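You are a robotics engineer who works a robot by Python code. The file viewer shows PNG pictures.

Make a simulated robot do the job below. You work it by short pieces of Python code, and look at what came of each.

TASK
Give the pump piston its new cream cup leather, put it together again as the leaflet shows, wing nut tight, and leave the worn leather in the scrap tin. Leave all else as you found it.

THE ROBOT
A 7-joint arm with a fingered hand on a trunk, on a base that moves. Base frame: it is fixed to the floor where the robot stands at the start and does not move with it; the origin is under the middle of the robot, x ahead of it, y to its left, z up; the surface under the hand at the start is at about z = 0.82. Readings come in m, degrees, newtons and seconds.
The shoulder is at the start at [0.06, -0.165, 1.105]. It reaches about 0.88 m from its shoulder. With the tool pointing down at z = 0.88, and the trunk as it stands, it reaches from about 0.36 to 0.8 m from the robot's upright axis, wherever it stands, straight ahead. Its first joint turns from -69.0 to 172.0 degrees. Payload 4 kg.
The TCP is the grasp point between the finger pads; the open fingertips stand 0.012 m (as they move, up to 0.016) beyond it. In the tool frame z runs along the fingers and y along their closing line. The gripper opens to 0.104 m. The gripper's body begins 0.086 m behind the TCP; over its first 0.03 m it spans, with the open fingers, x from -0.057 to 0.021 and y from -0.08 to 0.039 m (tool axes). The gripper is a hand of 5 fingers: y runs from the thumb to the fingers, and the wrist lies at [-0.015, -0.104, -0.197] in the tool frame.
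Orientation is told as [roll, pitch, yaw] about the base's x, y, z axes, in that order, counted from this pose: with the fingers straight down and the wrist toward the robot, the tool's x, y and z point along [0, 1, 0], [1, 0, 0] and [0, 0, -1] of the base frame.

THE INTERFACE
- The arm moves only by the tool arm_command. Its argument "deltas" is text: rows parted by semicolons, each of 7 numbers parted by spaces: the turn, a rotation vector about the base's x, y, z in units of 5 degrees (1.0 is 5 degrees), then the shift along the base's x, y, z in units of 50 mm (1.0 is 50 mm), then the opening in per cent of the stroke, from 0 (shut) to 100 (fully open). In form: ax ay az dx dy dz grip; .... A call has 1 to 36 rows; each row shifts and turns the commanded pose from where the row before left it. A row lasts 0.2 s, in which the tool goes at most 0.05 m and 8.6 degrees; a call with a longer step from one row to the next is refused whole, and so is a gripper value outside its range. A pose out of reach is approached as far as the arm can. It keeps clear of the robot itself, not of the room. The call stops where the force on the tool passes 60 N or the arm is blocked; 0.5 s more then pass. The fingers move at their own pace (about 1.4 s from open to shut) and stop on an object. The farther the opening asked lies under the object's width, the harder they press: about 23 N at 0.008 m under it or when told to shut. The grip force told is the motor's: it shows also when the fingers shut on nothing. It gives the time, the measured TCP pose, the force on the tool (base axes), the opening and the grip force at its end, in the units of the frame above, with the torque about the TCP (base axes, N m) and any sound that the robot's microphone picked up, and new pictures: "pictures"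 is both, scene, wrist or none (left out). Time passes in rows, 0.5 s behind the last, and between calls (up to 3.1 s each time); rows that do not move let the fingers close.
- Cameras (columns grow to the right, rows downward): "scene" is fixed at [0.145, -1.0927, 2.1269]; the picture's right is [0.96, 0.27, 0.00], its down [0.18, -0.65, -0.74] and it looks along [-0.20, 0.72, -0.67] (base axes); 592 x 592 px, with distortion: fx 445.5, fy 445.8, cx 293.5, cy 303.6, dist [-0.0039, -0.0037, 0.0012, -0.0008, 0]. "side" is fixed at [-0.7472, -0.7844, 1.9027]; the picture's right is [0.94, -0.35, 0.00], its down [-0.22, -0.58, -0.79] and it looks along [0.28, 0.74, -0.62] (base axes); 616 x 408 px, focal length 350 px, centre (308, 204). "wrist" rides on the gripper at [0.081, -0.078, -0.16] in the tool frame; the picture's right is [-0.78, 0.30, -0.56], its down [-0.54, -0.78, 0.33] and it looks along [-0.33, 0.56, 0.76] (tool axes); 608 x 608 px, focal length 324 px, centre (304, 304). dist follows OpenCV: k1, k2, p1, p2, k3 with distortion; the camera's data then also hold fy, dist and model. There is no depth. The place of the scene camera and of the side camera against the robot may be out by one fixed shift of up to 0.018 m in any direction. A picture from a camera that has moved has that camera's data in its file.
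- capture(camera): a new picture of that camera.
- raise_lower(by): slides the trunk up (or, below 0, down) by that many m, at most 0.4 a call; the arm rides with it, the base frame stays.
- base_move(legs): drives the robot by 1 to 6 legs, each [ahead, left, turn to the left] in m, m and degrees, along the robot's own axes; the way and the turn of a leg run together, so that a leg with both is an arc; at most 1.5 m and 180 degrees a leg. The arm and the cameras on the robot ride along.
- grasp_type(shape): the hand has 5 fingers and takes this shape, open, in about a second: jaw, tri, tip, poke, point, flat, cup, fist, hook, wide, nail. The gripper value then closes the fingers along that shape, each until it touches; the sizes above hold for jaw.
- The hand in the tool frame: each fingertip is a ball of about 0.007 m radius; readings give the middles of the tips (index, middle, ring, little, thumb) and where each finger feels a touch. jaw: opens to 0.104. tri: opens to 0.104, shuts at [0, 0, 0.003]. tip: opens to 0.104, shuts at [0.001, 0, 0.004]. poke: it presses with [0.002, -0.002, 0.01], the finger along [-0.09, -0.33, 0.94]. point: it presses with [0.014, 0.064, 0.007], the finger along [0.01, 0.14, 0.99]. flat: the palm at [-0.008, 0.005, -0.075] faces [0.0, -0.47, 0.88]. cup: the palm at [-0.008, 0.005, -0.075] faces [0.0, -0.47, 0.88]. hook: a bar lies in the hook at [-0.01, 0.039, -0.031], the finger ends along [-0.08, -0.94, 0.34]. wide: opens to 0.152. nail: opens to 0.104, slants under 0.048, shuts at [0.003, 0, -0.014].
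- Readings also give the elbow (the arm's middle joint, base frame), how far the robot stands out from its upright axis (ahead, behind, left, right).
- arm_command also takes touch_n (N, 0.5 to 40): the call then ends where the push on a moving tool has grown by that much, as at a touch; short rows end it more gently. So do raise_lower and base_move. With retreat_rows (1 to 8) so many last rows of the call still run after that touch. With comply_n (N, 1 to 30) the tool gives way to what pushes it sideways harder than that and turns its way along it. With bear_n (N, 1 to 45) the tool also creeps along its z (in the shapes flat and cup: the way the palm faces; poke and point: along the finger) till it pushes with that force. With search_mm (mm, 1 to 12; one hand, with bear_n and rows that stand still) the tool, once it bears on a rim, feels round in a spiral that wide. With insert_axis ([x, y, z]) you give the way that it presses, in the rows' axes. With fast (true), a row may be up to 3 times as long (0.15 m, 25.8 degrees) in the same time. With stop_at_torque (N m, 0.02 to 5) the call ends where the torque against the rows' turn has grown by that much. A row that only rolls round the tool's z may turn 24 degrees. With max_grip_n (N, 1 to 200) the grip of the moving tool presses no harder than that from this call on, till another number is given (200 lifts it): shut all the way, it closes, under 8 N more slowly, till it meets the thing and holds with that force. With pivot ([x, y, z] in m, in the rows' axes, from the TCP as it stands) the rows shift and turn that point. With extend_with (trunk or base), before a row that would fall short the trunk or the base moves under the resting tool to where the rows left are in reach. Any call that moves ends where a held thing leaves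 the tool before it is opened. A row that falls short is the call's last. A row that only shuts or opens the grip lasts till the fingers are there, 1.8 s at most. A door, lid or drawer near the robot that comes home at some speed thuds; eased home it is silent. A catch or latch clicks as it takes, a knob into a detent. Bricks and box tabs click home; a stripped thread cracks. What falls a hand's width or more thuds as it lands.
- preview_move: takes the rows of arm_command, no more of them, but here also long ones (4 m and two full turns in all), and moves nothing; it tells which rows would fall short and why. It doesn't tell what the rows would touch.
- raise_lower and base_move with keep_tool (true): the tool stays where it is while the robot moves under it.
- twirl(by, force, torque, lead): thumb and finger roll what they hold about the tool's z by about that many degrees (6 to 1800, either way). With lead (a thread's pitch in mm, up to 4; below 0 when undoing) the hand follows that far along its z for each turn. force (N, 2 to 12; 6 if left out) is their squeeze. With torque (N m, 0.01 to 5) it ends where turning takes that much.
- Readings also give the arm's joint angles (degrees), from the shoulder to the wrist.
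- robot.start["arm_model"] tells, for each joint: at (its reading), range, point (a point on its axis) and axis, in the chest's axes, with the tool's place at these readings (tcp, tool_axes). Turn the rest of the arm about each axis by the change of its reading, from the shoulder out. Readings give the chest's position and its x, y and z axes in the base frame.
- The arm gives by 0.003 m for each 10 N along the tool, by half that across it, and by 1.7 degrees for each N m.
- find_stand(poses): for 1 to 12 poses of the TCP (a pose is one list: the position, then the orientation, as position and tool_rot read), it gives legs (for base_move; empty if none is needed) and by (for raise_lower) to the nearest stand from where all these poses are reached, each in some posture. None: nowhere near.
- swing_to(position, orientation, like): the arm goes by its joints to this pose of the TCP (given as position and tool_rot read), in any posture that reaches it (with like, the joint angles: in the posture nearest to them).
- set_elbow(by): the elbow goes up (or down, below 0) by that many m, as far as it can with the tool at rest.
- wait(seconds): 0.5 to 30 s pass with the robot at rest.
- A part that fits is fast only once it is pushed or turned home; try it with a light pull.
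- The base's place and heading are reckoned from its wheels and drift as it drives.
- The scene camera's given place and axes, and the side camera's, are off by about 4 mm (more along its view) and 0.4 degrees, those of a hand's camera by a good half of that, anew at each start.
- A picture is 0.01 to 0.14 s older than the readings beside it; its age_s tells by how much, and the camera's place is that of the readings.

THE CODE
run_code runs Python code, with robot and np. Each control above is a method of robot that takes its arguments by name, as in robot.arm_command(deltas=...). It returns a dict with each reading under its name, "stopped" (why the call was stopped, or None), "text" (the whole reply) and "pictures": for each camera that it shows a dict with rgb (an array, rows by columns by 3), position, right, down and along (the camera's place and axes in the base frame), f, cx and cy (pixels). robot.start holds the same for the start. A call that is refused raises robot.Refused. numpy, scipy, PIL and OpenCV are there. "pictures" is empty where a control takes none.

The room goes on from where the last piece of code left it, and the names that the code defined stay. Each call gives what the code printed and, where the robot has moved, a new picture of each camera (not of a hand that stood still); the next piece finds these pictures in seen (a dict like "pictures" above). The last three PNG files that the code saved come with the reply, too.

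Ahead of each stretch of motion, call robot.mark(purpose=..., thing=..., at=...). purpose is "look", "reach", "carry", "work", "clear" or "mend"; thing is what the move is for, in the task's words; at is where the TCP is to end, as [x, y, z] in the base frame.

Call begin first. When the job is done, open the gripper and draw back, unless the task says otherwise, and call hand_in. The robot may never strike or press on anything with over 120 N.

Request:
begin()

```text
The code runs in /workdir/runs/start0.
time: 0.0
position: [0.5002, -0.1519, 1.053]
tool_rot: [0.2, 0.1, -0.1]
contact_force: [0.4, 0.6, 0.7]
wrist_torque: [0.02, -0.03, 0.0]
grip_width: 0.1038
grip_force: 0.0
shape: jaw
fingertips: [[0.0061, 0.0582, 0.0034], [-0.0105, 0.0588, 0.0041], [-0.0281, 0.0591, -0.001], [-0.0431, 0.0569, -0.0187], [-0.0001, -0.0589, 0.0022]]
joint angles: [103.2, 56.6, -77.6, 120.4, 75.0, -90.0, 62.4]
elbow: [0.2587, -0.4377, 1.1583]
trunk travel left (down, up): [-0.6, 0.31]
robot x, y, heading: [0.003, -0.0001, -0.2]
stands out: [0.576, 0.24, 0.24, 0.511]
chest position: [0.003, -0.0035, 1.1054]
chest axes: [[1.0, 0.0, -0.0022], [0.0, 1.0, 0.0029], [0.0022, -0.0029, 1.0]]
at 0 s; pictures: scene, wrist, side
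```

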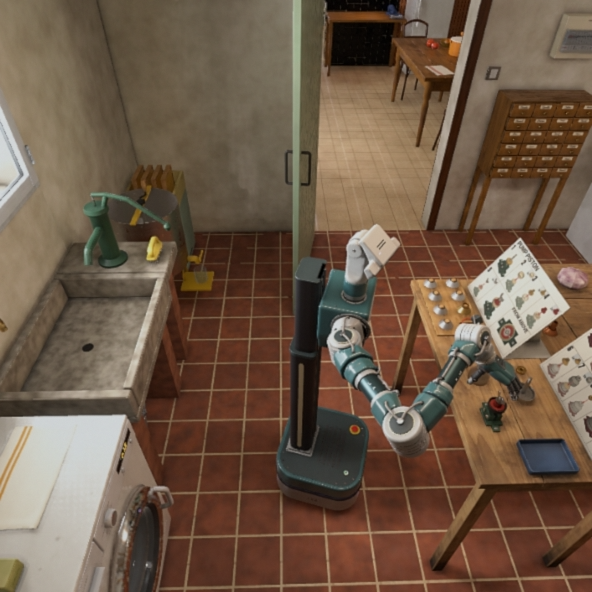

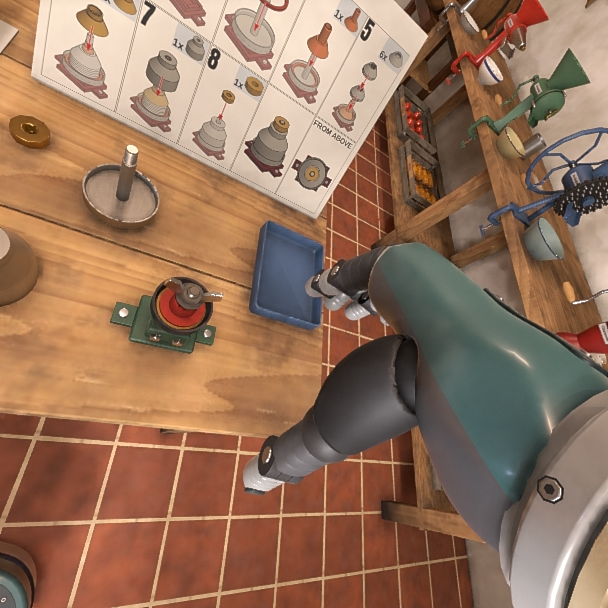

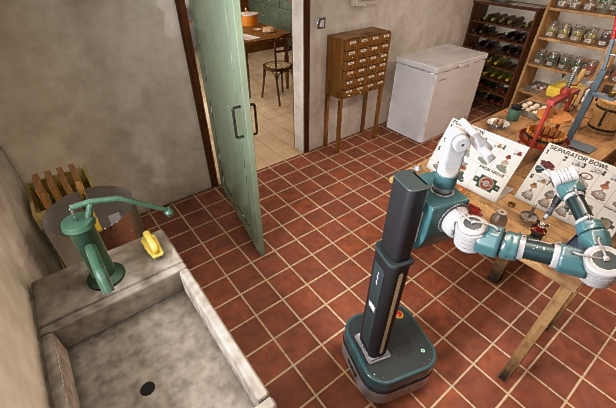

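```python
import numpy as np, cv2, os
from PIL import Image
print(robot.start.keys())
P=robot.start['pictures']
for k,v in P.items():
    print(k,{a:(b if a!='rgb' else b.shape) for a,b in v.items()})
print(robot.start['arm_model'])
def crop(img,x0,y0,x1,y1,s,name):
    im=Image.fromarray(img[y0:y1,x0:x1]).resize((int((x1-x0)*s),int((y1-y0)*s)),Image.LANCZOS); im.save(name)
crop(P['scene']['rgb'],400,220,592,500,4.5,'a.png')
crop(P['wrist']['rgb'],0,0,440,400,2.5,'b.png')
crop(P['side']['rgb'],420,100,616,300,5,'c.png')
```

```text
dict_keys(['stopped', 'text', 'time', 'position', 'tool_rot', 'contact_force', 'wrist_torque', 'grip_width', 'grip_force', 'shape', 'fingertips', 'joint angles', 'elbow', 'trunk travel left (down, up)', 'robot x, y, heading', 'stands out', 'chest position', 'chest axes', 'pictures', 'arm_model'])
scene {'position': array([ 0.145 , -1.0927,  2.1269]), 'right': array([0.9636, 0.2672, 0.    ]), 'down': array([ 0.1789, -0.6453, -0.7426]), 'along': array([-0.1984,  0.7156, -0.6697]), 'f': 445.5, 'cx': 293.5, 'cy': 303.6, 'fy': 445.8, 'dist': array([-0.0039, -0.0037,  0.0012, -0.0008,  0.    ]), 'model': 'radial', 'age_s': 0.064, 'rgb': (592, 592, 3)}
wrist {'position': array([ 0.423 , -0.0731,  1.2121]), 'right': array([ 0.2961, -0.7775,  0.5548]), 'down': array([-0.7782, -0.5331, -0.3318]), 'along': array([ 0.5538, -0.3336, -0.7629]), 'f': 324.1, 'cx': 304.0, 'cy': 304.0, 'age_s': 0.016, 'rgb': (608, 608, 3)}
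side {'position': array([-0.7472, -0.7844,  1.9027]), 'right': array([ 0.9361, -0.3516,  0.    ]), 'down': array([-0.2173, -0.5787, -0.7861]), 'along': array([ 0.2764,  0.7359, -0.6181]), 'f': 350.4, 'cx': 308.0, 'cy': 204.0, 'age_s': 0.051, 'rgb': (408, 616, 3)}
{'at': [103.25, 56.59, -77.58, 120.39, 74.99, -89.96, 62.44], 'range': [[-66.0, 170.0], [-23.0, 147.0], [-147.0, 147.0], [2.0, 144.0], [-164.0, 164.0], [-115.0, 115.0], [-172.0, 172.0]], 'point': [[0.0575, -0.0918, 0.0003], [0.0575, -0.1618, 0.0005], [0.1122, -0.2469, 0.0137], [0.2545, -0.4347, 0.0526], [0.3092, -0.3529, 0.0871], [0.3898, -0.1599, 0.1472], [0.423, -0.1601, 0.1034]], 'axis': [[0.0, -1.0, 0.0029], [0.2313, -0.0028, -0.9729], [0.5356, -0.8344, 0.1298], [-0.4006, -0.1158, 0.9089], [0.3703, 0.8869, 0.2762], [0.7057, -0.462, 0.5372], [0.6043, -0.0034, -0.7967]], 'slides': [False, False, False, False, False, False, False], 'tcp': [0.4949, -0.1457, -0.0498], 'tool_axes': [[0.0014, 1.0, -0.0031], [1.0, -0.0014, 0.0031], [0.0031, -0.0031, -1.0]]}
at 0 s; pictures: a.png, b.png, c.png
```

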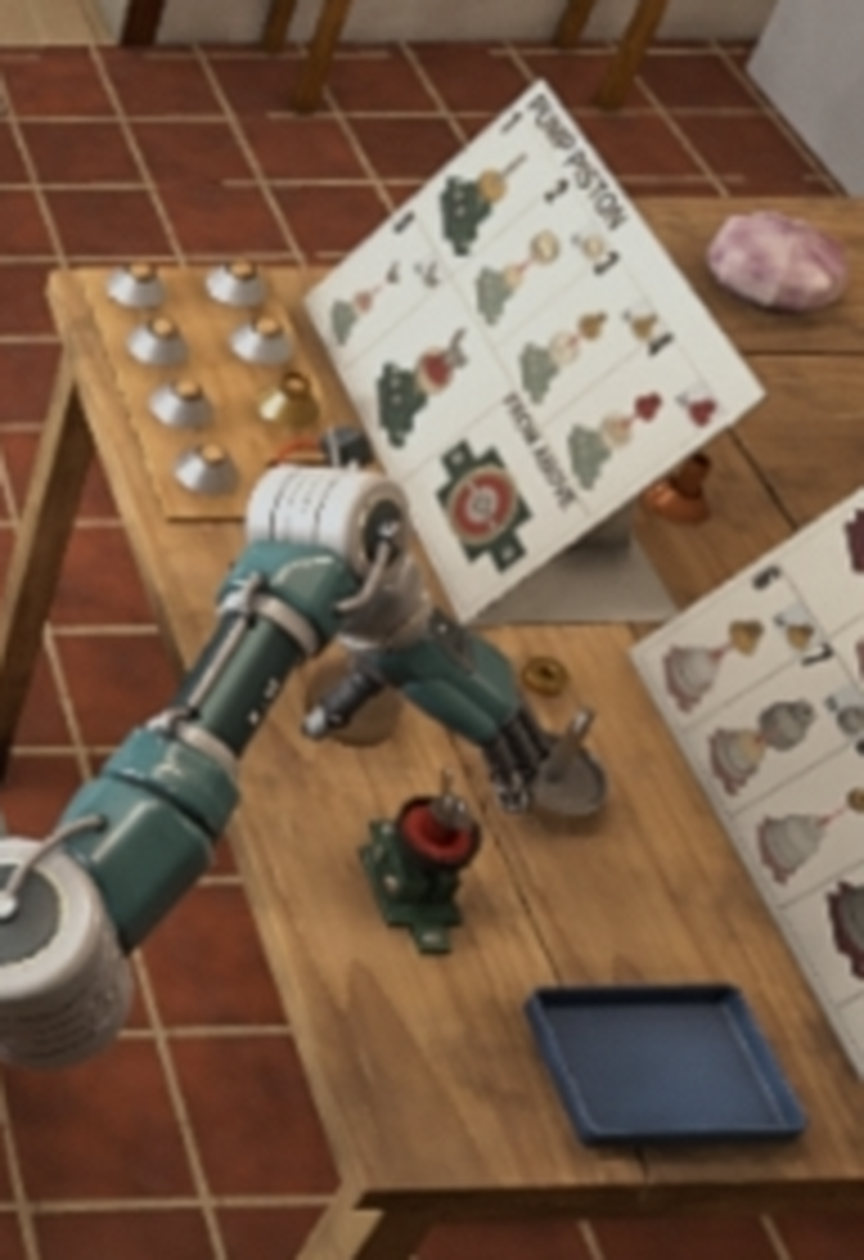

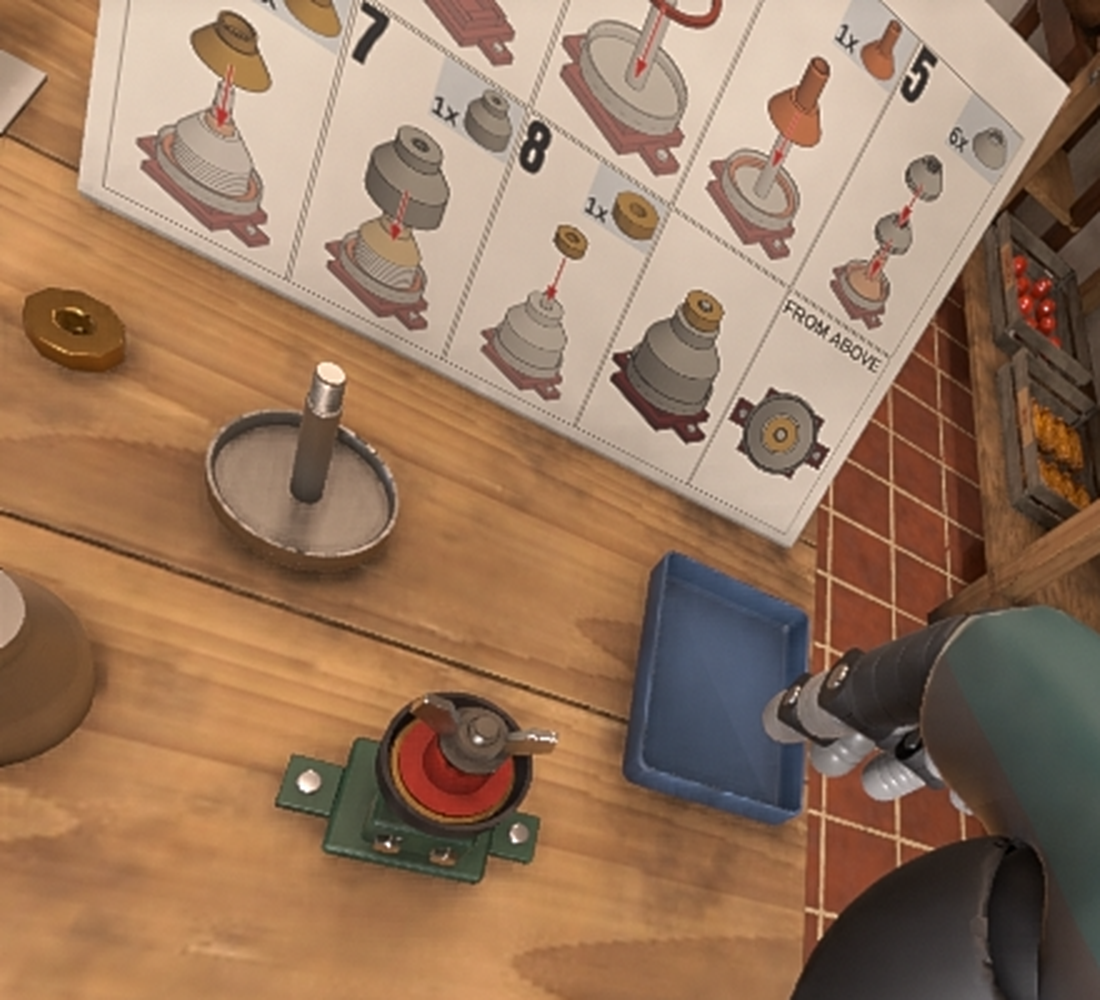

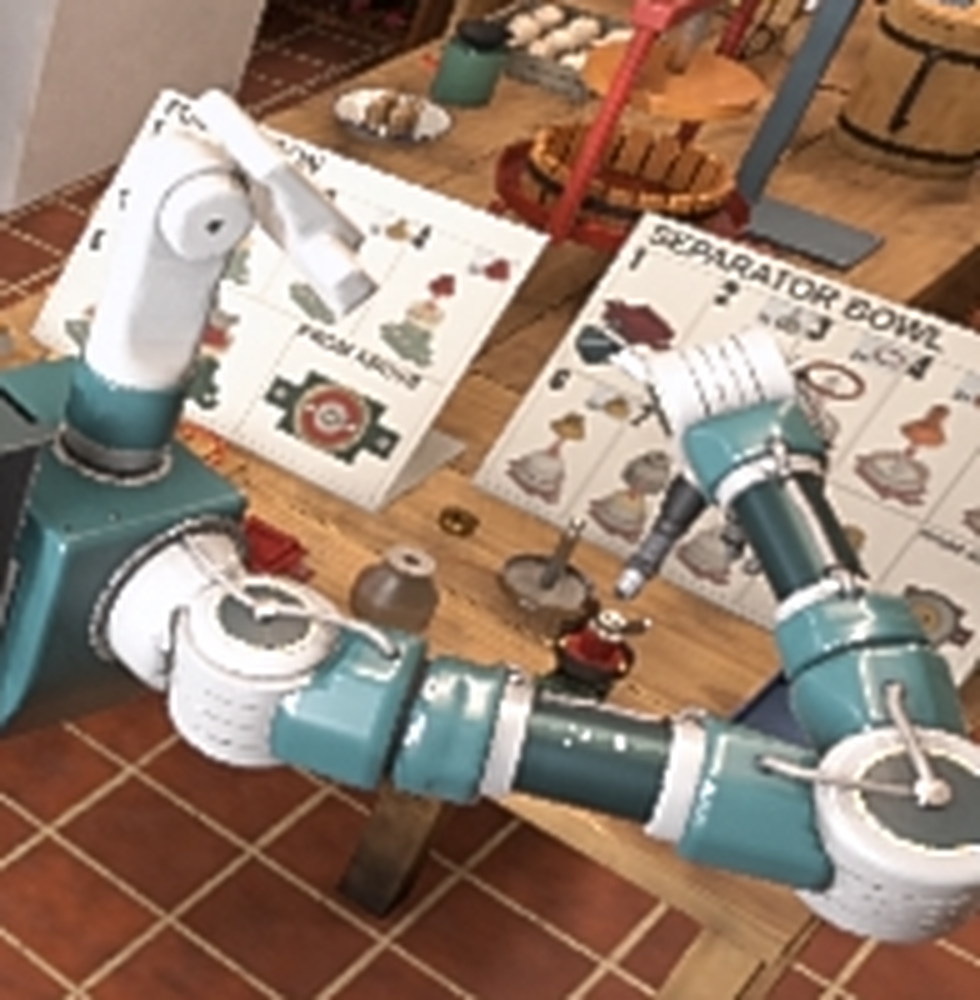

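```python
def ray(c,u,v):
    x=(u-c['cx'])/c['f']; y=(v-c['cy'])/c.get('fy',c['f'])
    if 'dist' in c:
        K=np.array([[c['f'],0,c['cx']],[0,c['fy'],c['cy']],[0,0,1.]])
        p=cv2.undistortPoints(np.array([[[u,v]]],float),K,np.array(c['dist']))[0,0]; x,y=p
    d=np.array(c['right'])*x+np.array(c['down'])*y+np.array(c['along'])
    return np.array(c['position']),d/np.linalg.norm(d)
def onz(c,u,v,z):
    o,d=ray(c,u,v); return o+d*(z-o[2])/d[2]
def proj(c,p):
    q=np.array(p)-np.array(c['position']); x=q@c['right']/(q@c['along']); y=q@c['down']/(q@c['along'])
    if 'dist' in c:
        k1,k2,p1,p2,k3=c['dist']; r2=x*x+y*y; f=1+k1*r2+k2*r2*r2
        x,y=x*f+2*p1*x*y+p2*(r2+2*x*x), y*f+p1*(r2+2*y*y)+2*p2*x*y
    return np.array([c['cx']+c['f']*x,c['cy']+c.get('fy',c['f'])*y])
def tri(obs):
    A=np.zeros((3,3));b=np.zeros(3)
    for c,u,v in obs:
        o,d=ray(c,u,v);M=np.eye(3)-np.outer(d,d);A+=M;b+=M@o
    p=np.linalg.solve(A,b)
    return p,[np.round(proj(c,p)-[u,v],1) for c,u,v in obs]
S0,W0,D0=P['scene'],P['wrist'],P['side']
imgs=[S0['rgb'].astype(float)]
for i in range(7):
    r=robot.capture(camera='scene'); imgs.append(r['pictures']['scene']['rgb'].astype(float))
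Sav=np.mean(imgs,0).astype(np.uint8)
src=np.float32([[400+541/4.5,220+80/4.5],[400+765/4.5,220+395/4.5],[400+462/4.5,220+622/4.5],[400+304/4.5,220+300/4.5]])-0.5
H=cv2.getPerspectiveTransform(src,np.float32([[0,0],[1200,0],[1200,900],[0,900]]))
Image.fromarray(cv2.warpPerspective(Sav,H,(1200,900),flags=cv2.INTER_LANCZOS4)).save('a.png')
crop(Sav,420,290,540,440,8,'b.png')
crop(W0['rgb'],100,250,240,370,8,'c.png')
print('nut',tri([(W0,193,292),(S0,400+452/4.5,220+808/4.5),(D0,420+610/5,100+622/5)]))
print('brass nut',tri([(W0,30,128),(S0,400+545/4.5,220+673/4.5),(D0,420+457/5,100+519/5)]))
print('rod',tri([(W0,132,150),(S0,400+585/4.5,220+712/4.5),(D0,420+578/5,100+522/5)]))
for uv in [(250,310),(267,221),(324,243),(320,329)]: print(onz(W0,*uv,0.84))
for uv in [(527,995),(738,987),(805,1130),(580,1140)]: print(onz(S0,400+uv[0]/4.5,220+uv[1]/4.5,0.84))
```

```text
nut (array([ 0.56358043, -0.0886515 ,  0.92907342]), [array([-1. ,  4.2]), array([0.8, 2.2]), array([-0.8, -1.9])])
brass nut (array([0.67386751, 0.14252718, 0.84178718]), [array([-3.1,  2.3]), array([0. , 2.5]), array([-0.1, -2.1])])
rod (array([0.66544176, 0.03211852, 0.92281227]), [array([-0.8,  3.3]), array([-0.2,  2.7]), array([-0.4, -2.4])])
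[ 0.63467136 -0.16550114  0.84      ]
[ 0.78406821 -0.12747202  0.84      ]
[ 0.8243253 -0.230182   0.84     ]
[ 0.67154905 -0.27506466  0.84      ]
[ 0.63413118 -0.16083917  0.84      ]
[ 0.78158854 -0.11359083  0.84      ]
[ 0.80767028 -0.21876777  0.84      ]
[ 0.65884283 -0.26699379  0.84      ]
at 0 s; pictures: a.png, b.png, c.png
```

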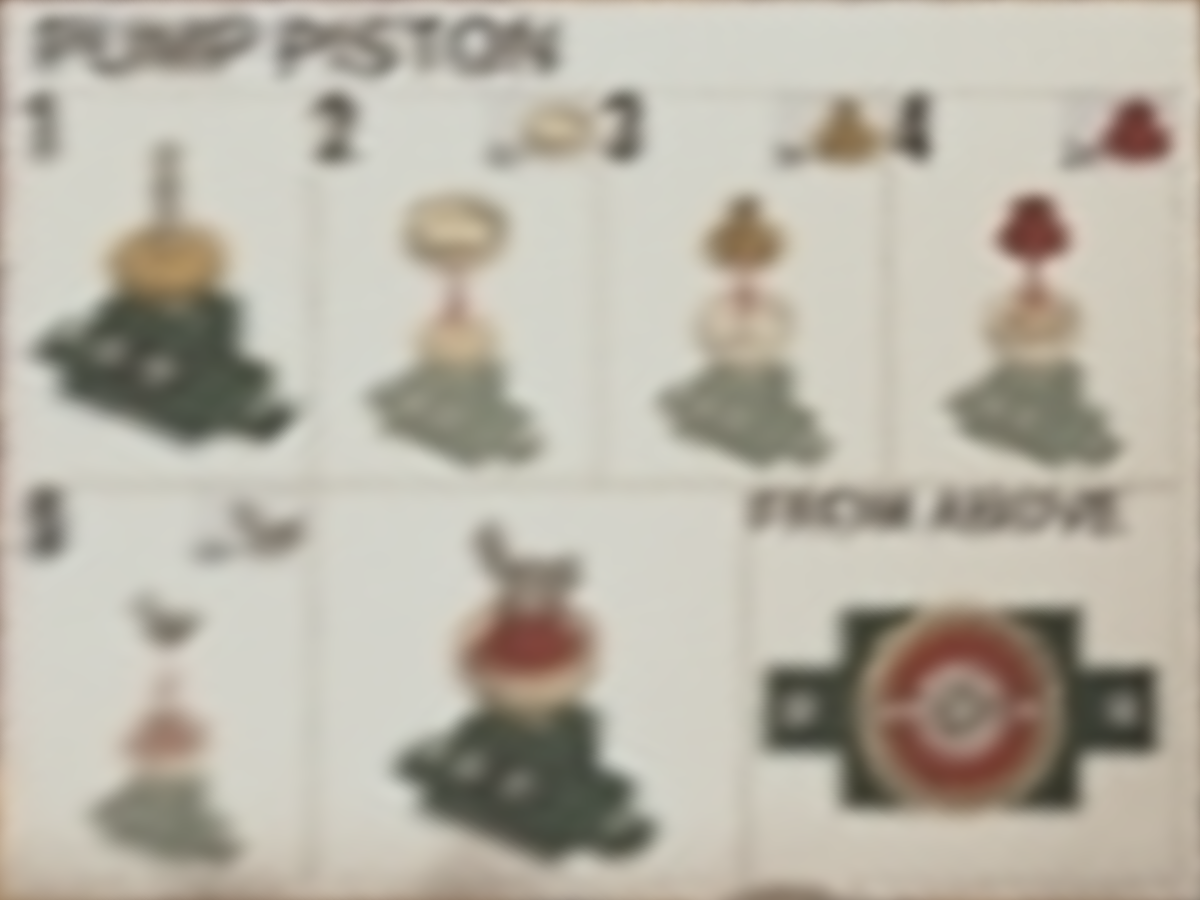

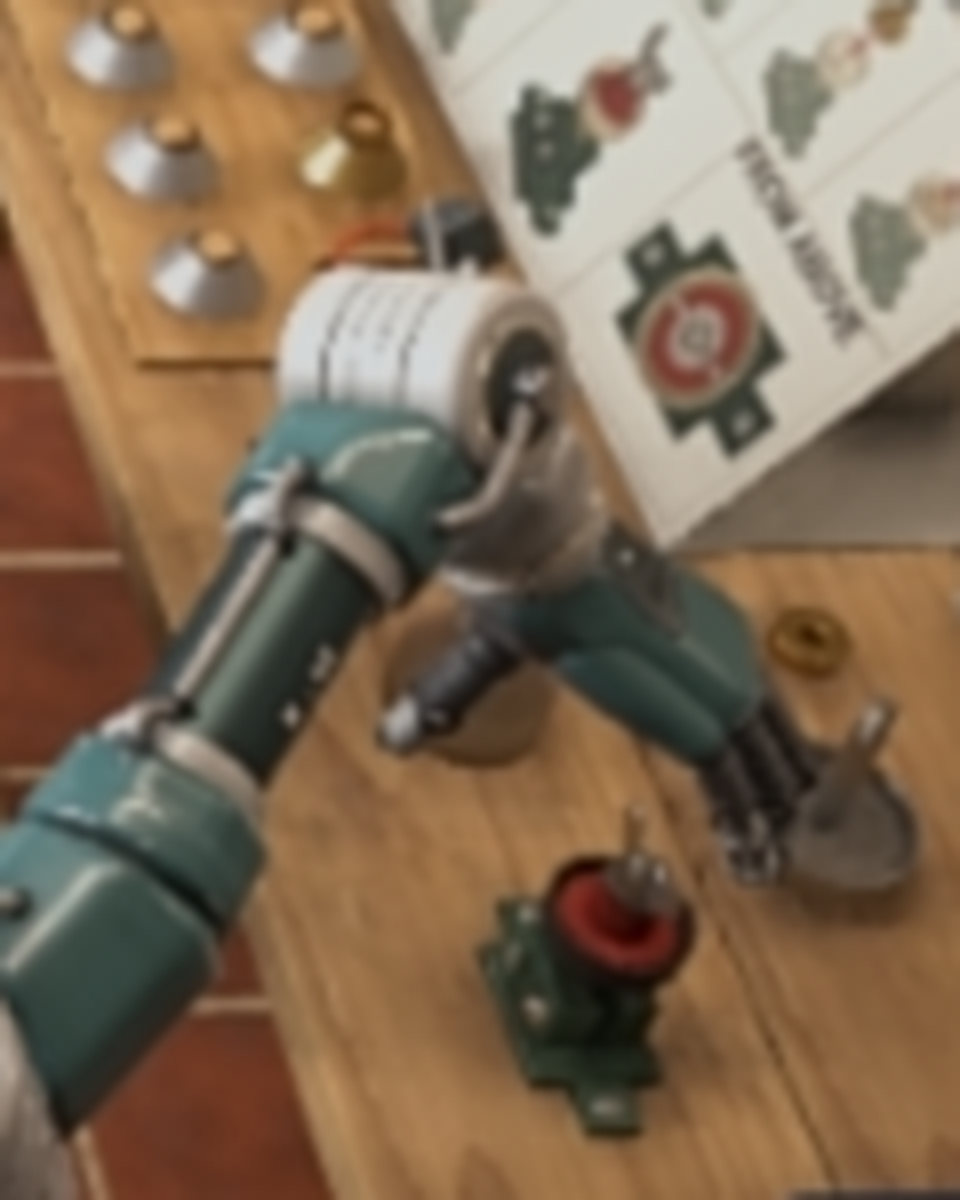

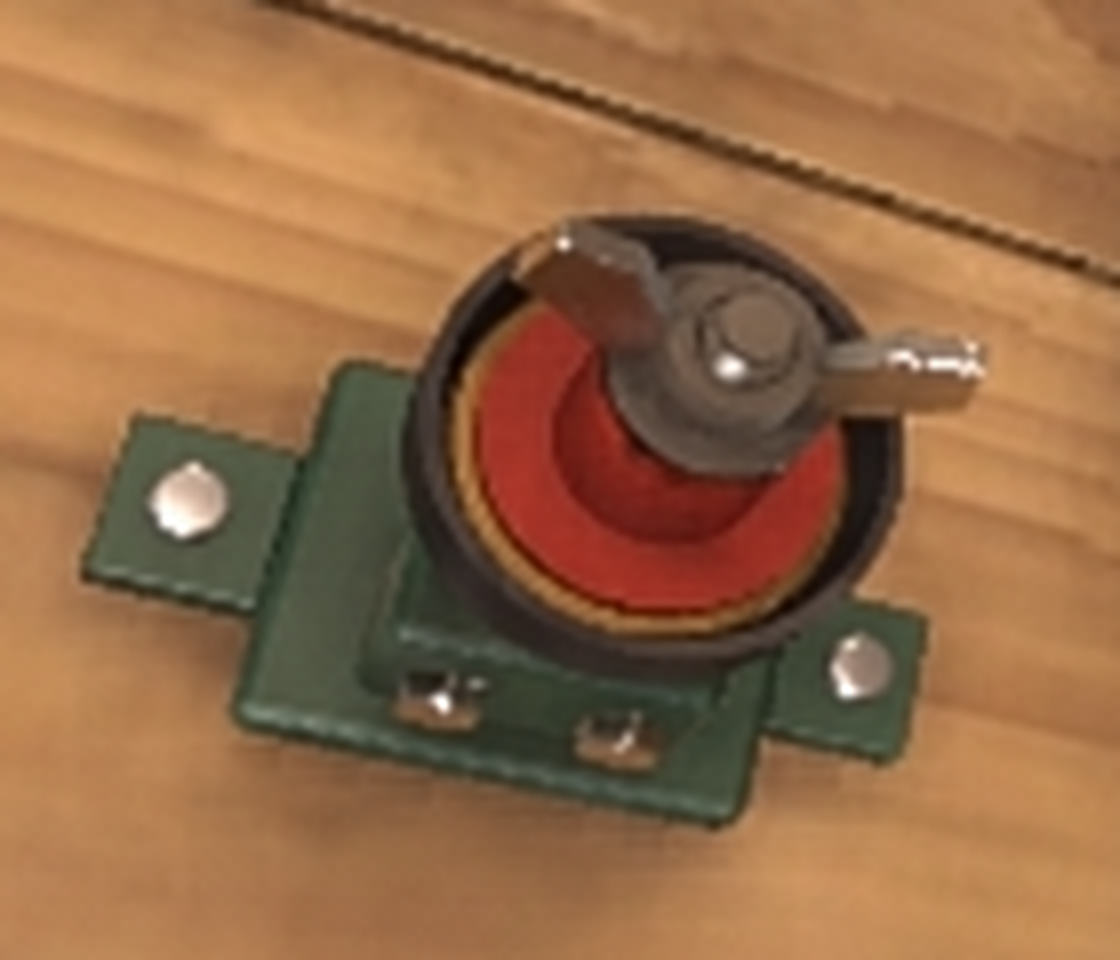

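```python
def projN(c,Pts):
    q=Pts-np.array(c['position']); zz=q@c['along']; x=q@c['right']/zz; y=q@c['down']/zz
    if 'dist' in c:
        k1,k2,p1,p2,k3=c['dist']; r2=x*x+y*y; f=1+k1*r2+k2*r2*r2
        x,y=x*f+2*p1*x*y+p2*(r2+2*x*x), y*f+p1*(r2+2*y*y)+2*p2*x*y
    u=c['cx']+c['f']*x; v=c['cy']+c.get('fy',c['f'])*y
    u=np.where(zz>0,u,-100)
    return u,v
def top(c,z,x0,x1,y0,y1,res,name=None,img=None,grid=0.05):
    # image: up = +x, left = +y
    xs=np.arange(x1,x0,-res); ys=np.arange(y1,y0,-res)
    X,Y=np.meshgrid(xs,ys,indexing='ij')
    u,v=projN(c,np.stack([X,Y,np.full_like(X,z)],-1))
    out=cv2.remap(c['rgb'] if img is None else img,u.astype(np.float32),v.astype(np.float32),cv2.INTER_CUBIC)
    out=np.ascontiguousarray(out)
    if grid:
        ov=out.copy()
        for x in np.arange(np.ceil(x0/grid)*grid,x1,grid):
            r=int(round((x1-x)/res)); cv2.line(ov,(0,r),(out.shape[1],r),(0,255,255),1); cv2.putText(out,'%.3f'%x,(2,r-2),0,0.4,(255,255,255),1);cv2.putText(ov,'%.3f'%x,(2,r-2),0,0.4,(255,255,255),1)
        for y in np.arange(np.ceil(y0/grid)*grid,y1,grid):
            r=int(round((y1-y)/res)); cv2.line(ov,(r,0),(r,out.shape[0]),(0,255,255),1); cv2.putText(out,'%.3f'%y,(r+2,12),0,0.4,(255,255,255),1);cv2.putText(ov,'%.3f'%y,(r+2,12),0,0.4,(255,255,255),1)
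        out=cv2.addWeighted(out,0.7,ov,0.3,0)
    if name: Image.fromarray(out).save(name)
    return out
top(S0,0.82,0.3,1.2,-0.45,0.85,0.001,'a.png',Sav,0.1)
top(W0,0.82,0.3,1.2,-0.45,0.85,0.001,'b.png',None,0.1)
top(D0,0.82,0.3,1.2,-0.45,0.85,0.001,'c.png',None,0.1);
```

```text
at 0 s; pictures: a.png, b.png, c.png
```

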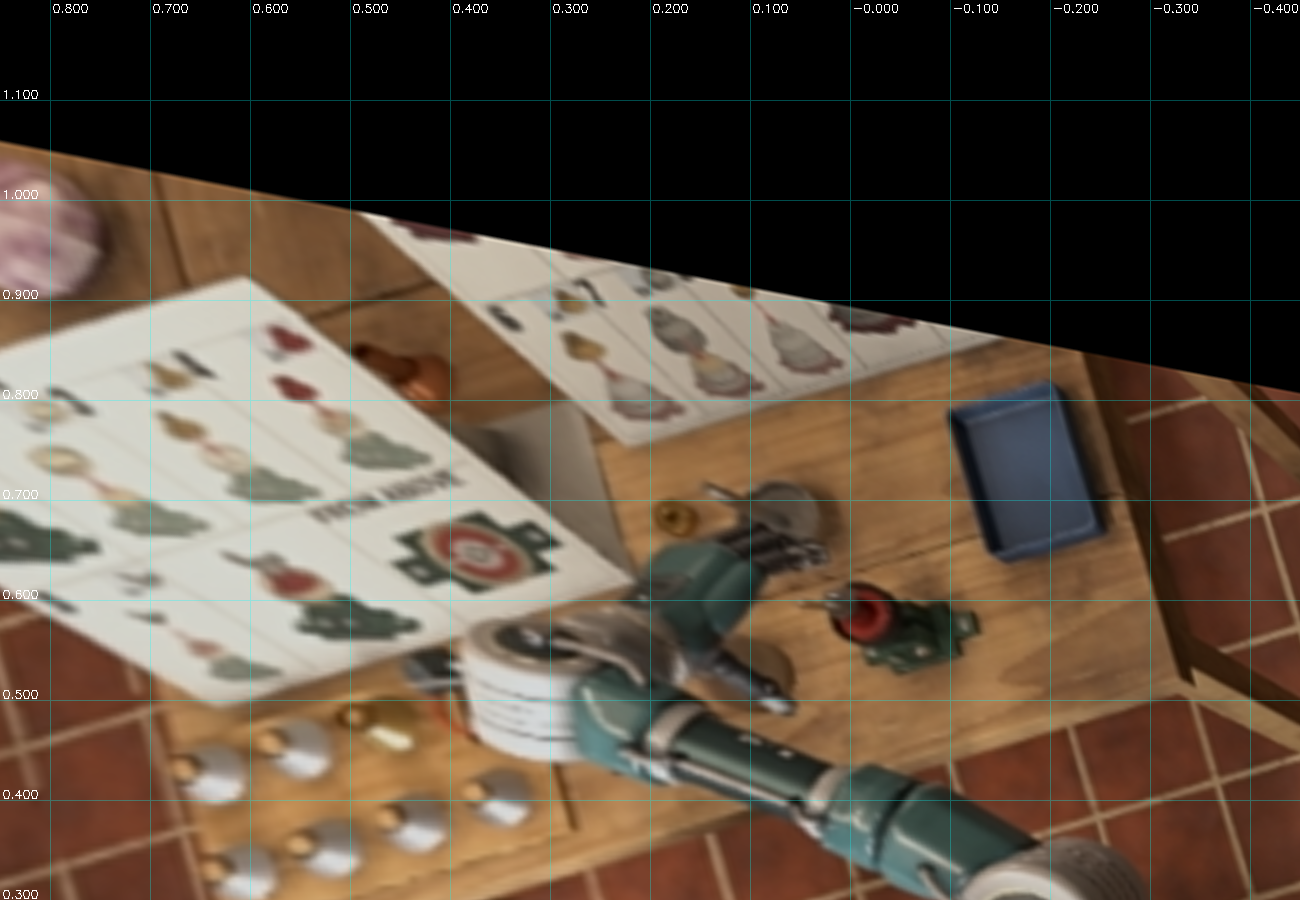

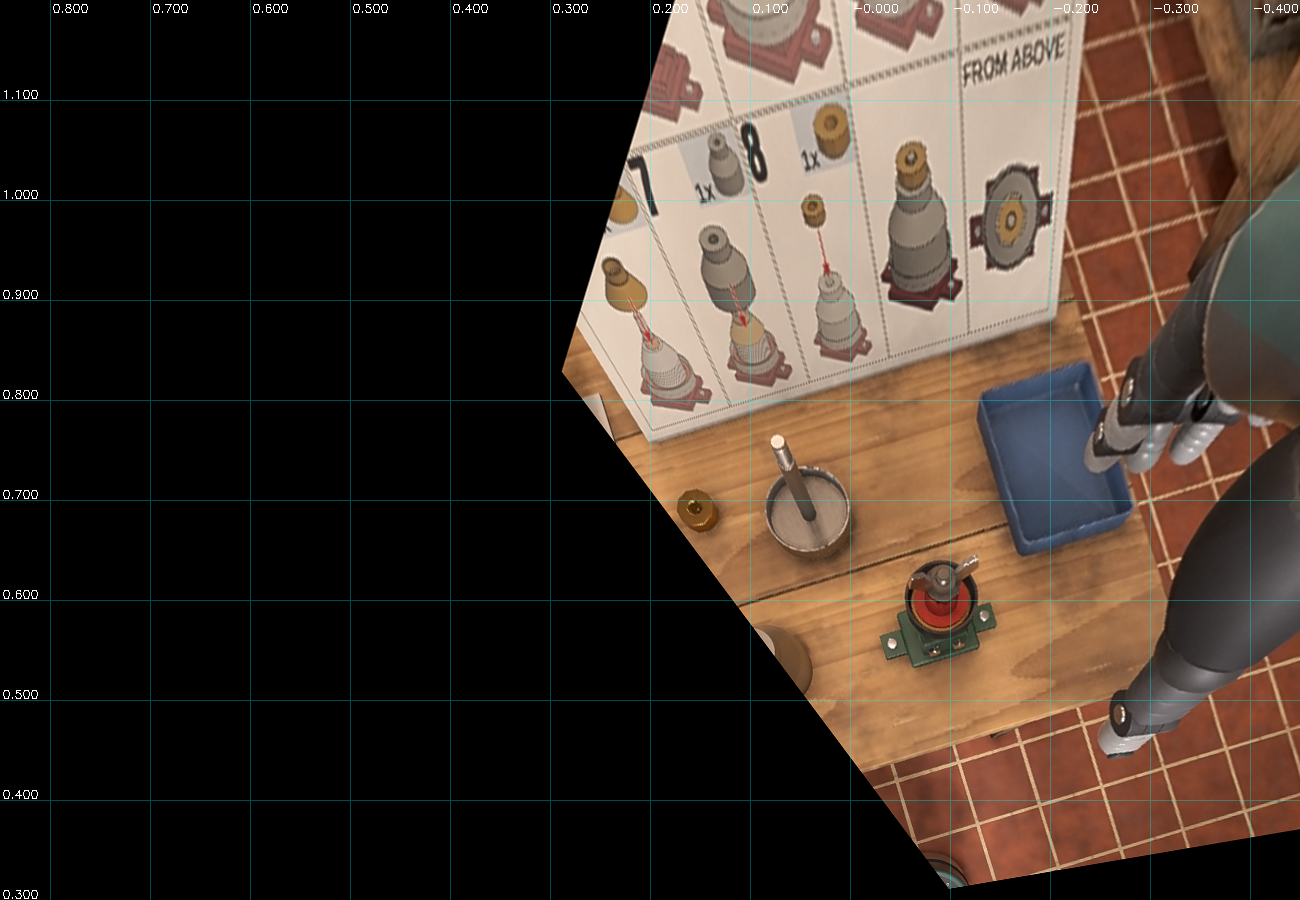

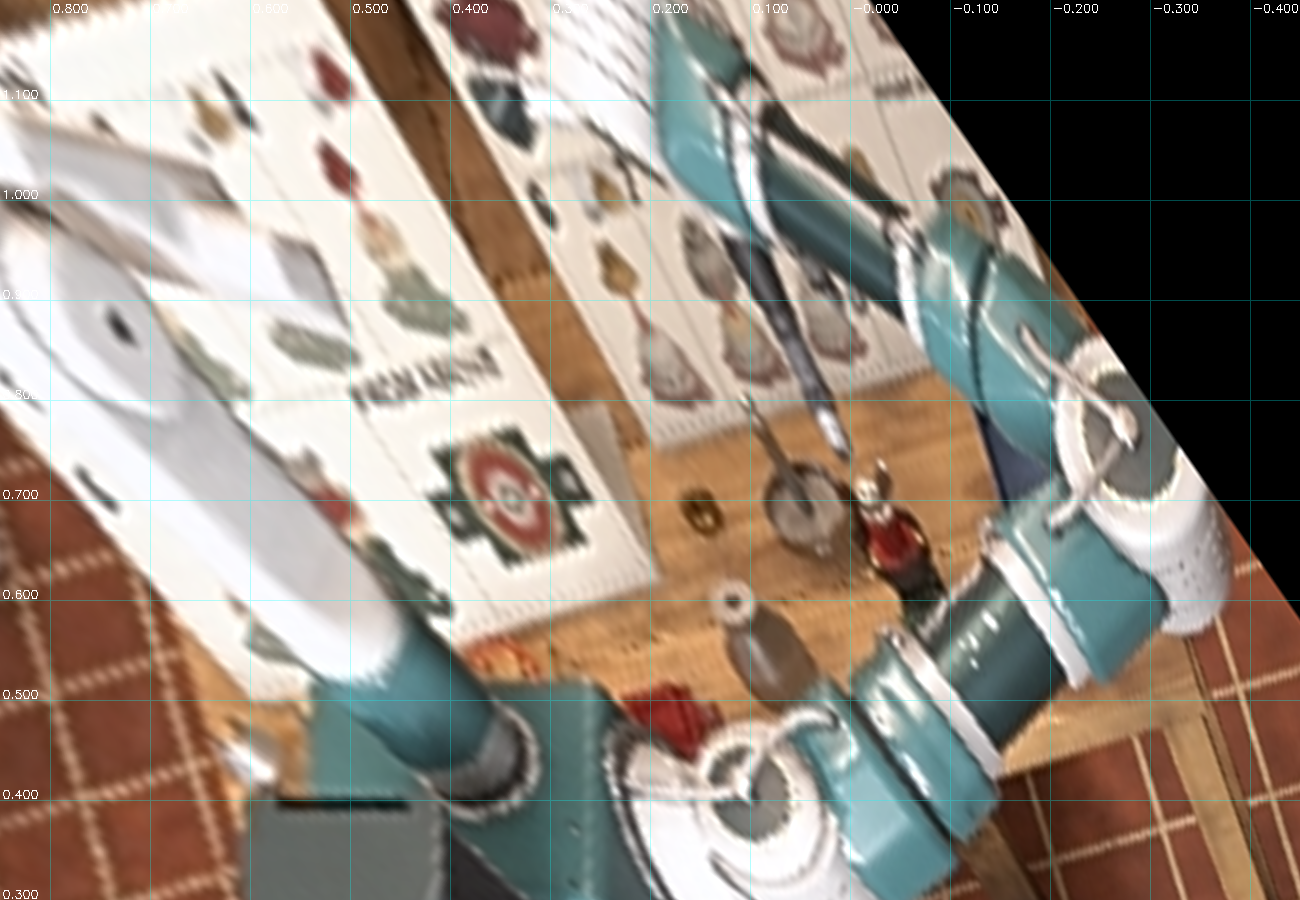

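```python
imgs=[D0['rgb'].astype(float)]
for i in range(7):
    r=robot.capture(camera='side'); imgs.append(r['pictures']['side']['rgb'].astype(float))
Dav=np.mean(imgs,0).astype(np.uint8)
crop(Sav,0,0,592,592,2.2,'a.png')
crop(Dav,0,0,616,408,2.6,'b.png')
crop(Dav,440,60,616,260,7,'c.png')
```

```text
at 0 s; pictures: a.png, b.png, c.png
```

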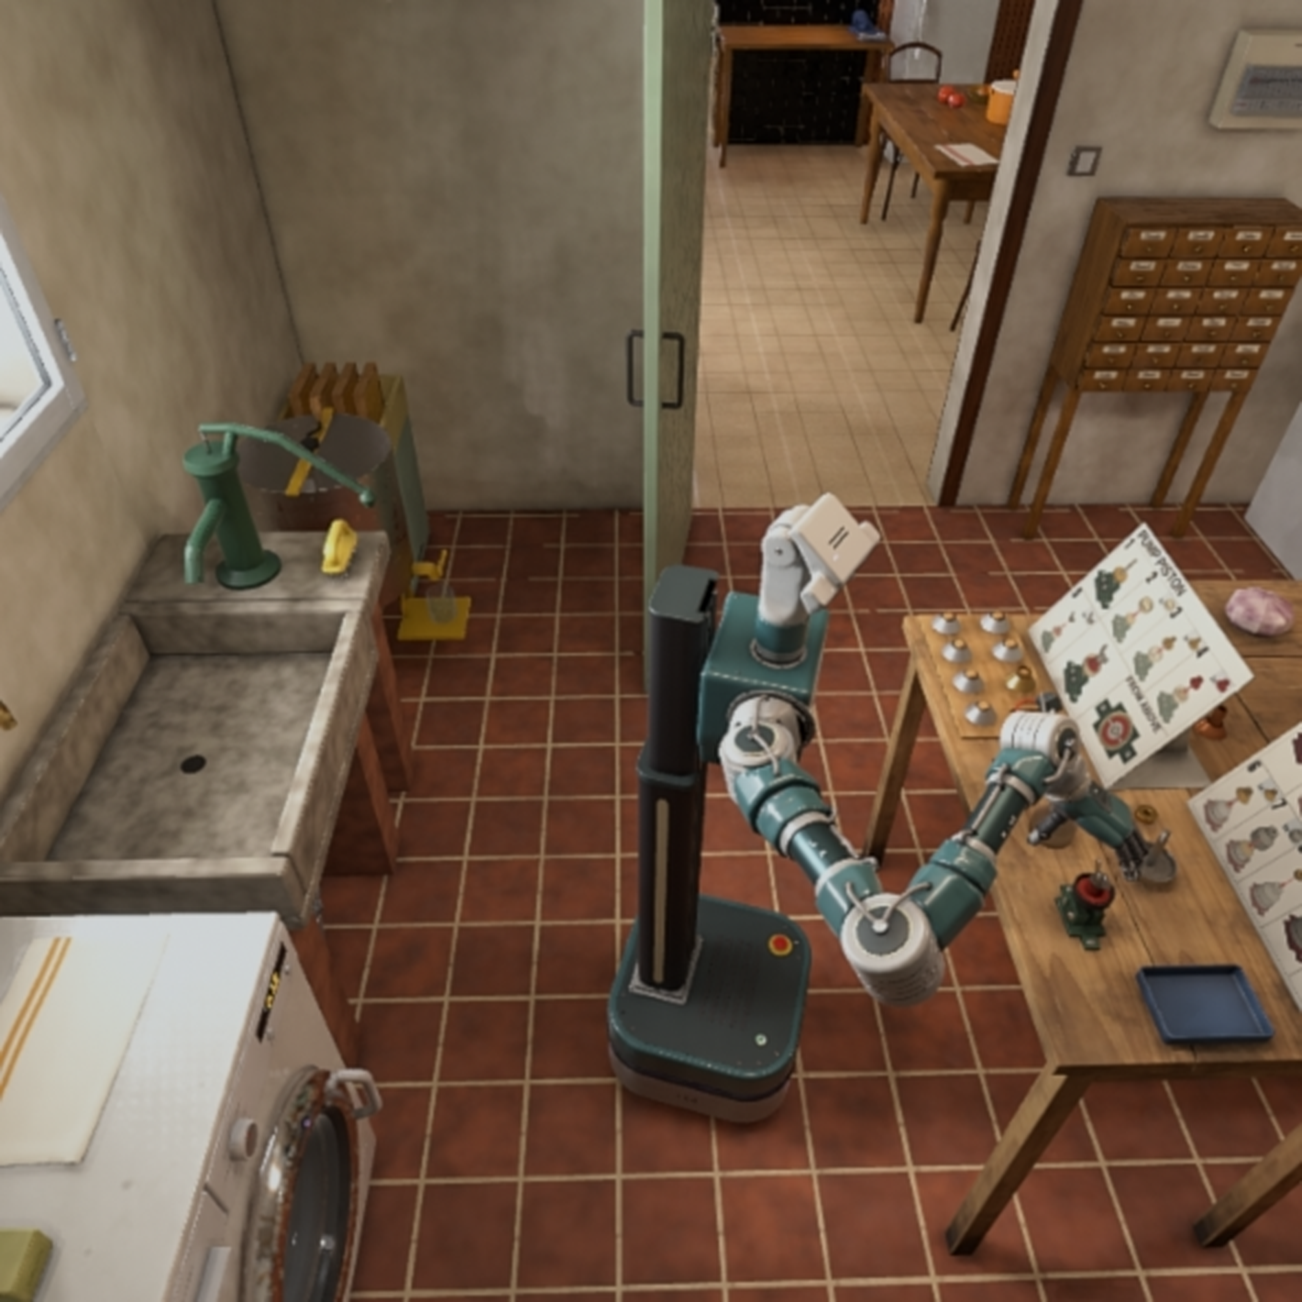

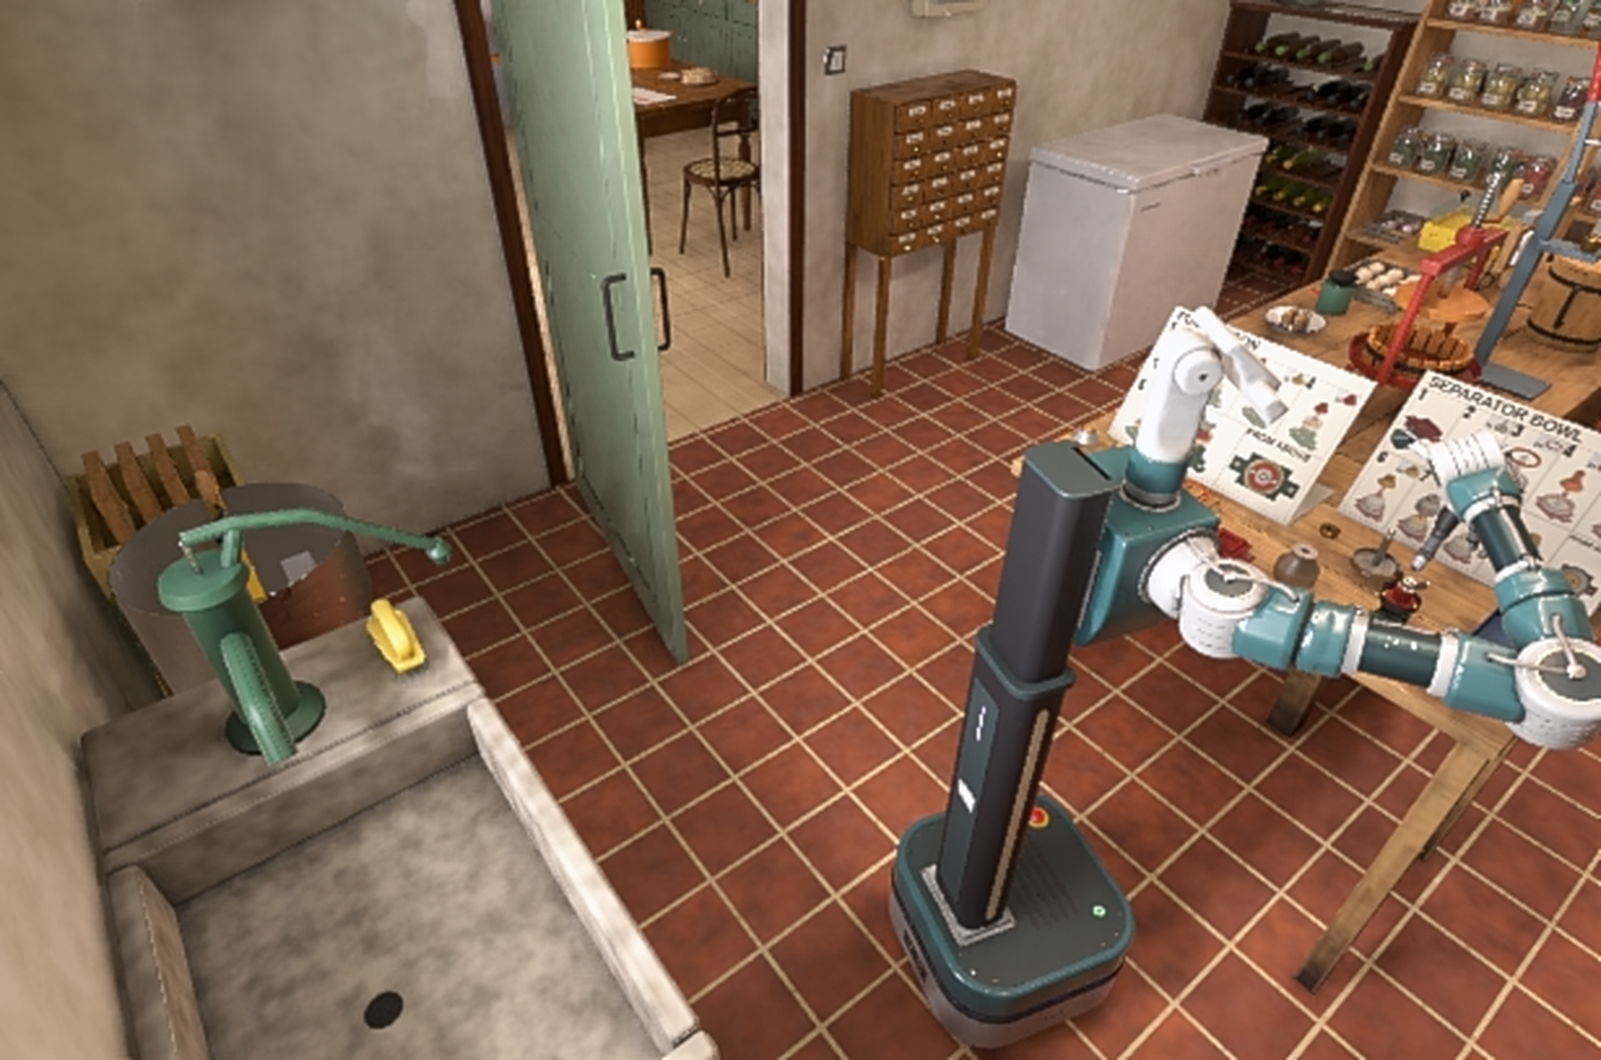

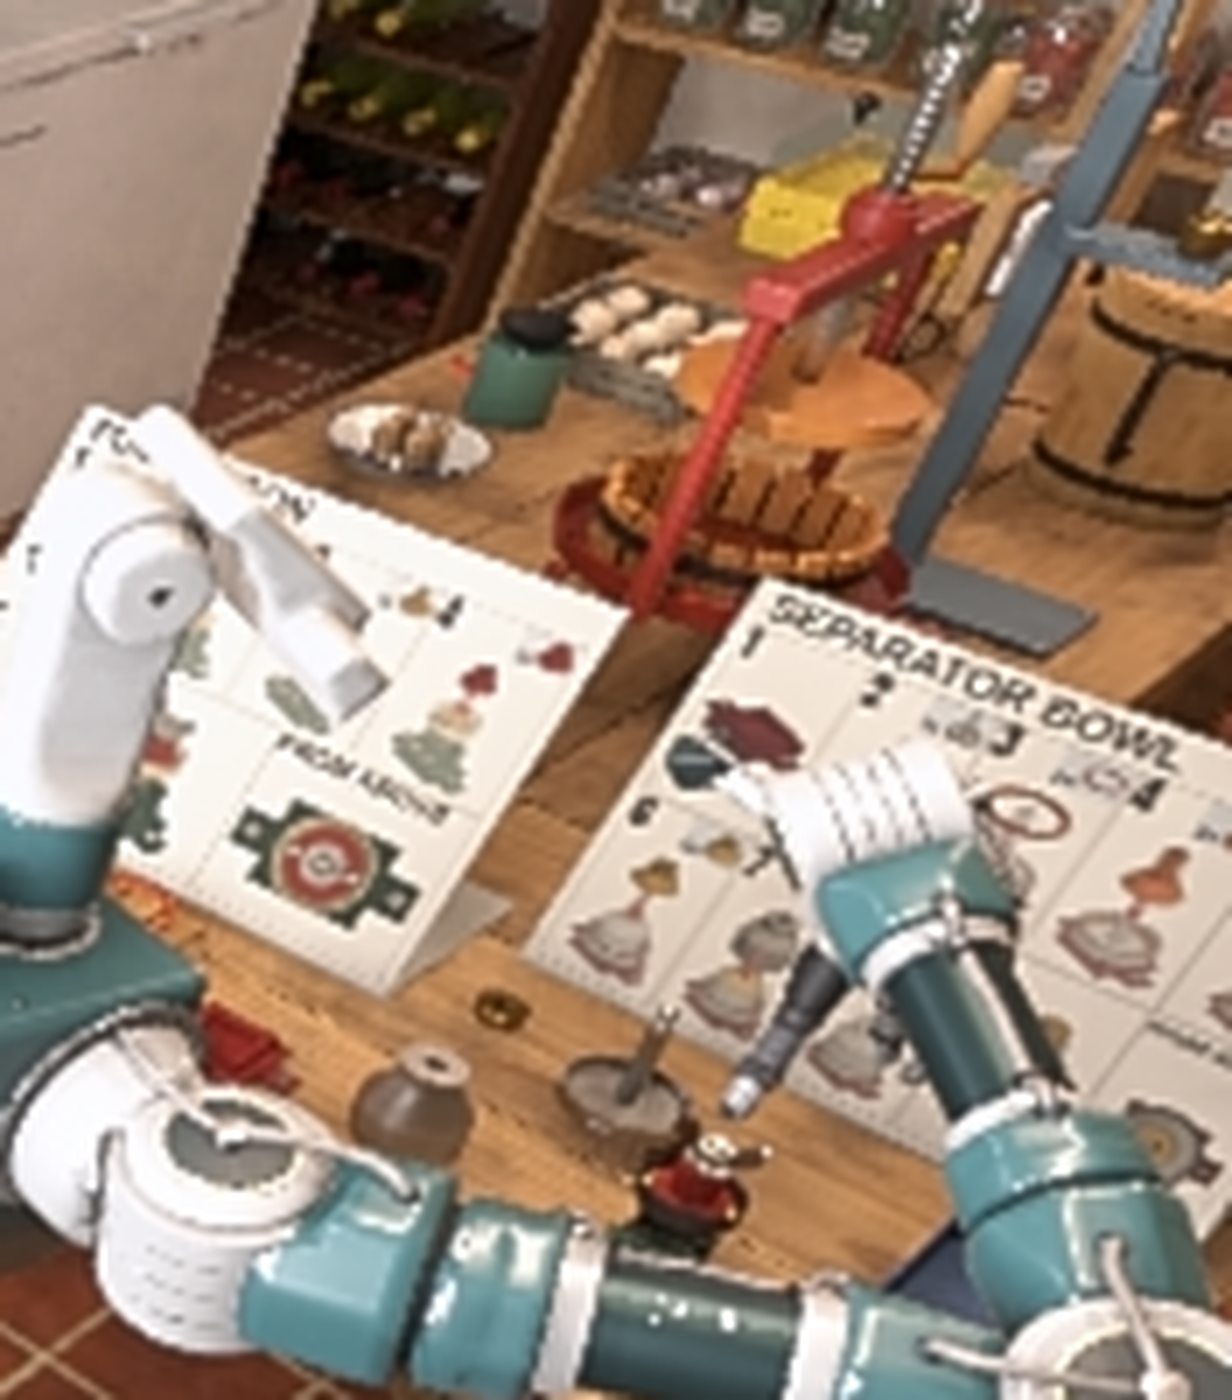

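```python
from scipy.spatial.transform import Rotation as Rot
R0=np.array([[0,1,0],[1,0,0],[0,0,-1.]]).T
def Rrpy(rpy): return Rot.from_euler('xyz',rpy,degrees=True).as_matrix()
def fmt(rows): return '; '.join(' '.join('%.5f'%x for x in r) for r in rows)
def row(rv_deg=(0,0,0),d=(0,0,0),g=100): return list(np.array(rv_deg,float)/5)+list(np.array(d,float)/0.05)+[g]
cur=robot.start
p0=np.array(cur['position'])
d=np.array([0.563,-0.088,0.925])-p0
for sgn in (1,-1):
    rows=[row((0,0,0),d)]+[row((0,0,sgn*10)) for i in range(24)]
    r=robot.preview_move(deltas=fmt(rows)); print(r['text'])
# wing direction
for z in (0.925,0.935,0.945):
    a=onz(W0,100+560/8,250+245/8,z); b=onz(W0,100+975/8,250+355/8,z); print(a,b,(a+b)/2,np.linalg.norm(a-b),np.degrees(np.arctan2(*(a-b)[[1,0]])))
```

```text
would fall short: row 23, 24, 25 (row 23: joint 6, 7 at its end (1 is at the shoulder); short by 0.001 m and 4.0 degrees; another posture of the arm reaches the last pose; with extend_with the robot looks for a place from which the rows are in reach)
fingertips at the last pose, as now bent (base frame): [[0.537, -0.14, 0.922], [0.522, -0.132, 0.921], [0.507, -0.124, 0.925], [0.495, -0.114, 0.944], [0.591, -0.036, 0.923]]
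would fall short: row 16, 17, 18, 19, 20, 21, 22, 23, 24, 25 (row 16: joint 3, 7 at its end (1 is at the shoulder); short by 0.001 m and 9.0 degrees; another posture of the arm reaches the last pose; with extend_with the robot looks for a place from which the rows are in reach)
fingertips at the last pose, as now bent (base frame): [[0.527, -0.039, 0.922], [0.541, -0.03, 0.921], [0.556, -0.022, 0.925], [0.57, -0.016, 0.944], [0.591, -0.138, 0.923]]
[ 0.56753612 -0.06530011  0.925     ] [ 0.5842413  -0.11189525  0.925     ] [ 0.57588871 -0.08859768  0.925     ] 0.04949920043319166 109.72365616024243
[ 0.56250177 -0.06557178  0.935     ] [ 0.57862509 -0.11054397  0.935     ] [ 0.57056343 -0.08805788  0.935     ] 0.0477750903519241 109.72365616024243
[ 0.55746742 -0.06584346  0.945     ] [ 0.57300889 -0.10919269  0.945     ] [ 0.56523815 -0.08751808  0.945     ] 0.04605098027065655 109.7236561602424
at 0 s; pictures: scene, wrist, side
```

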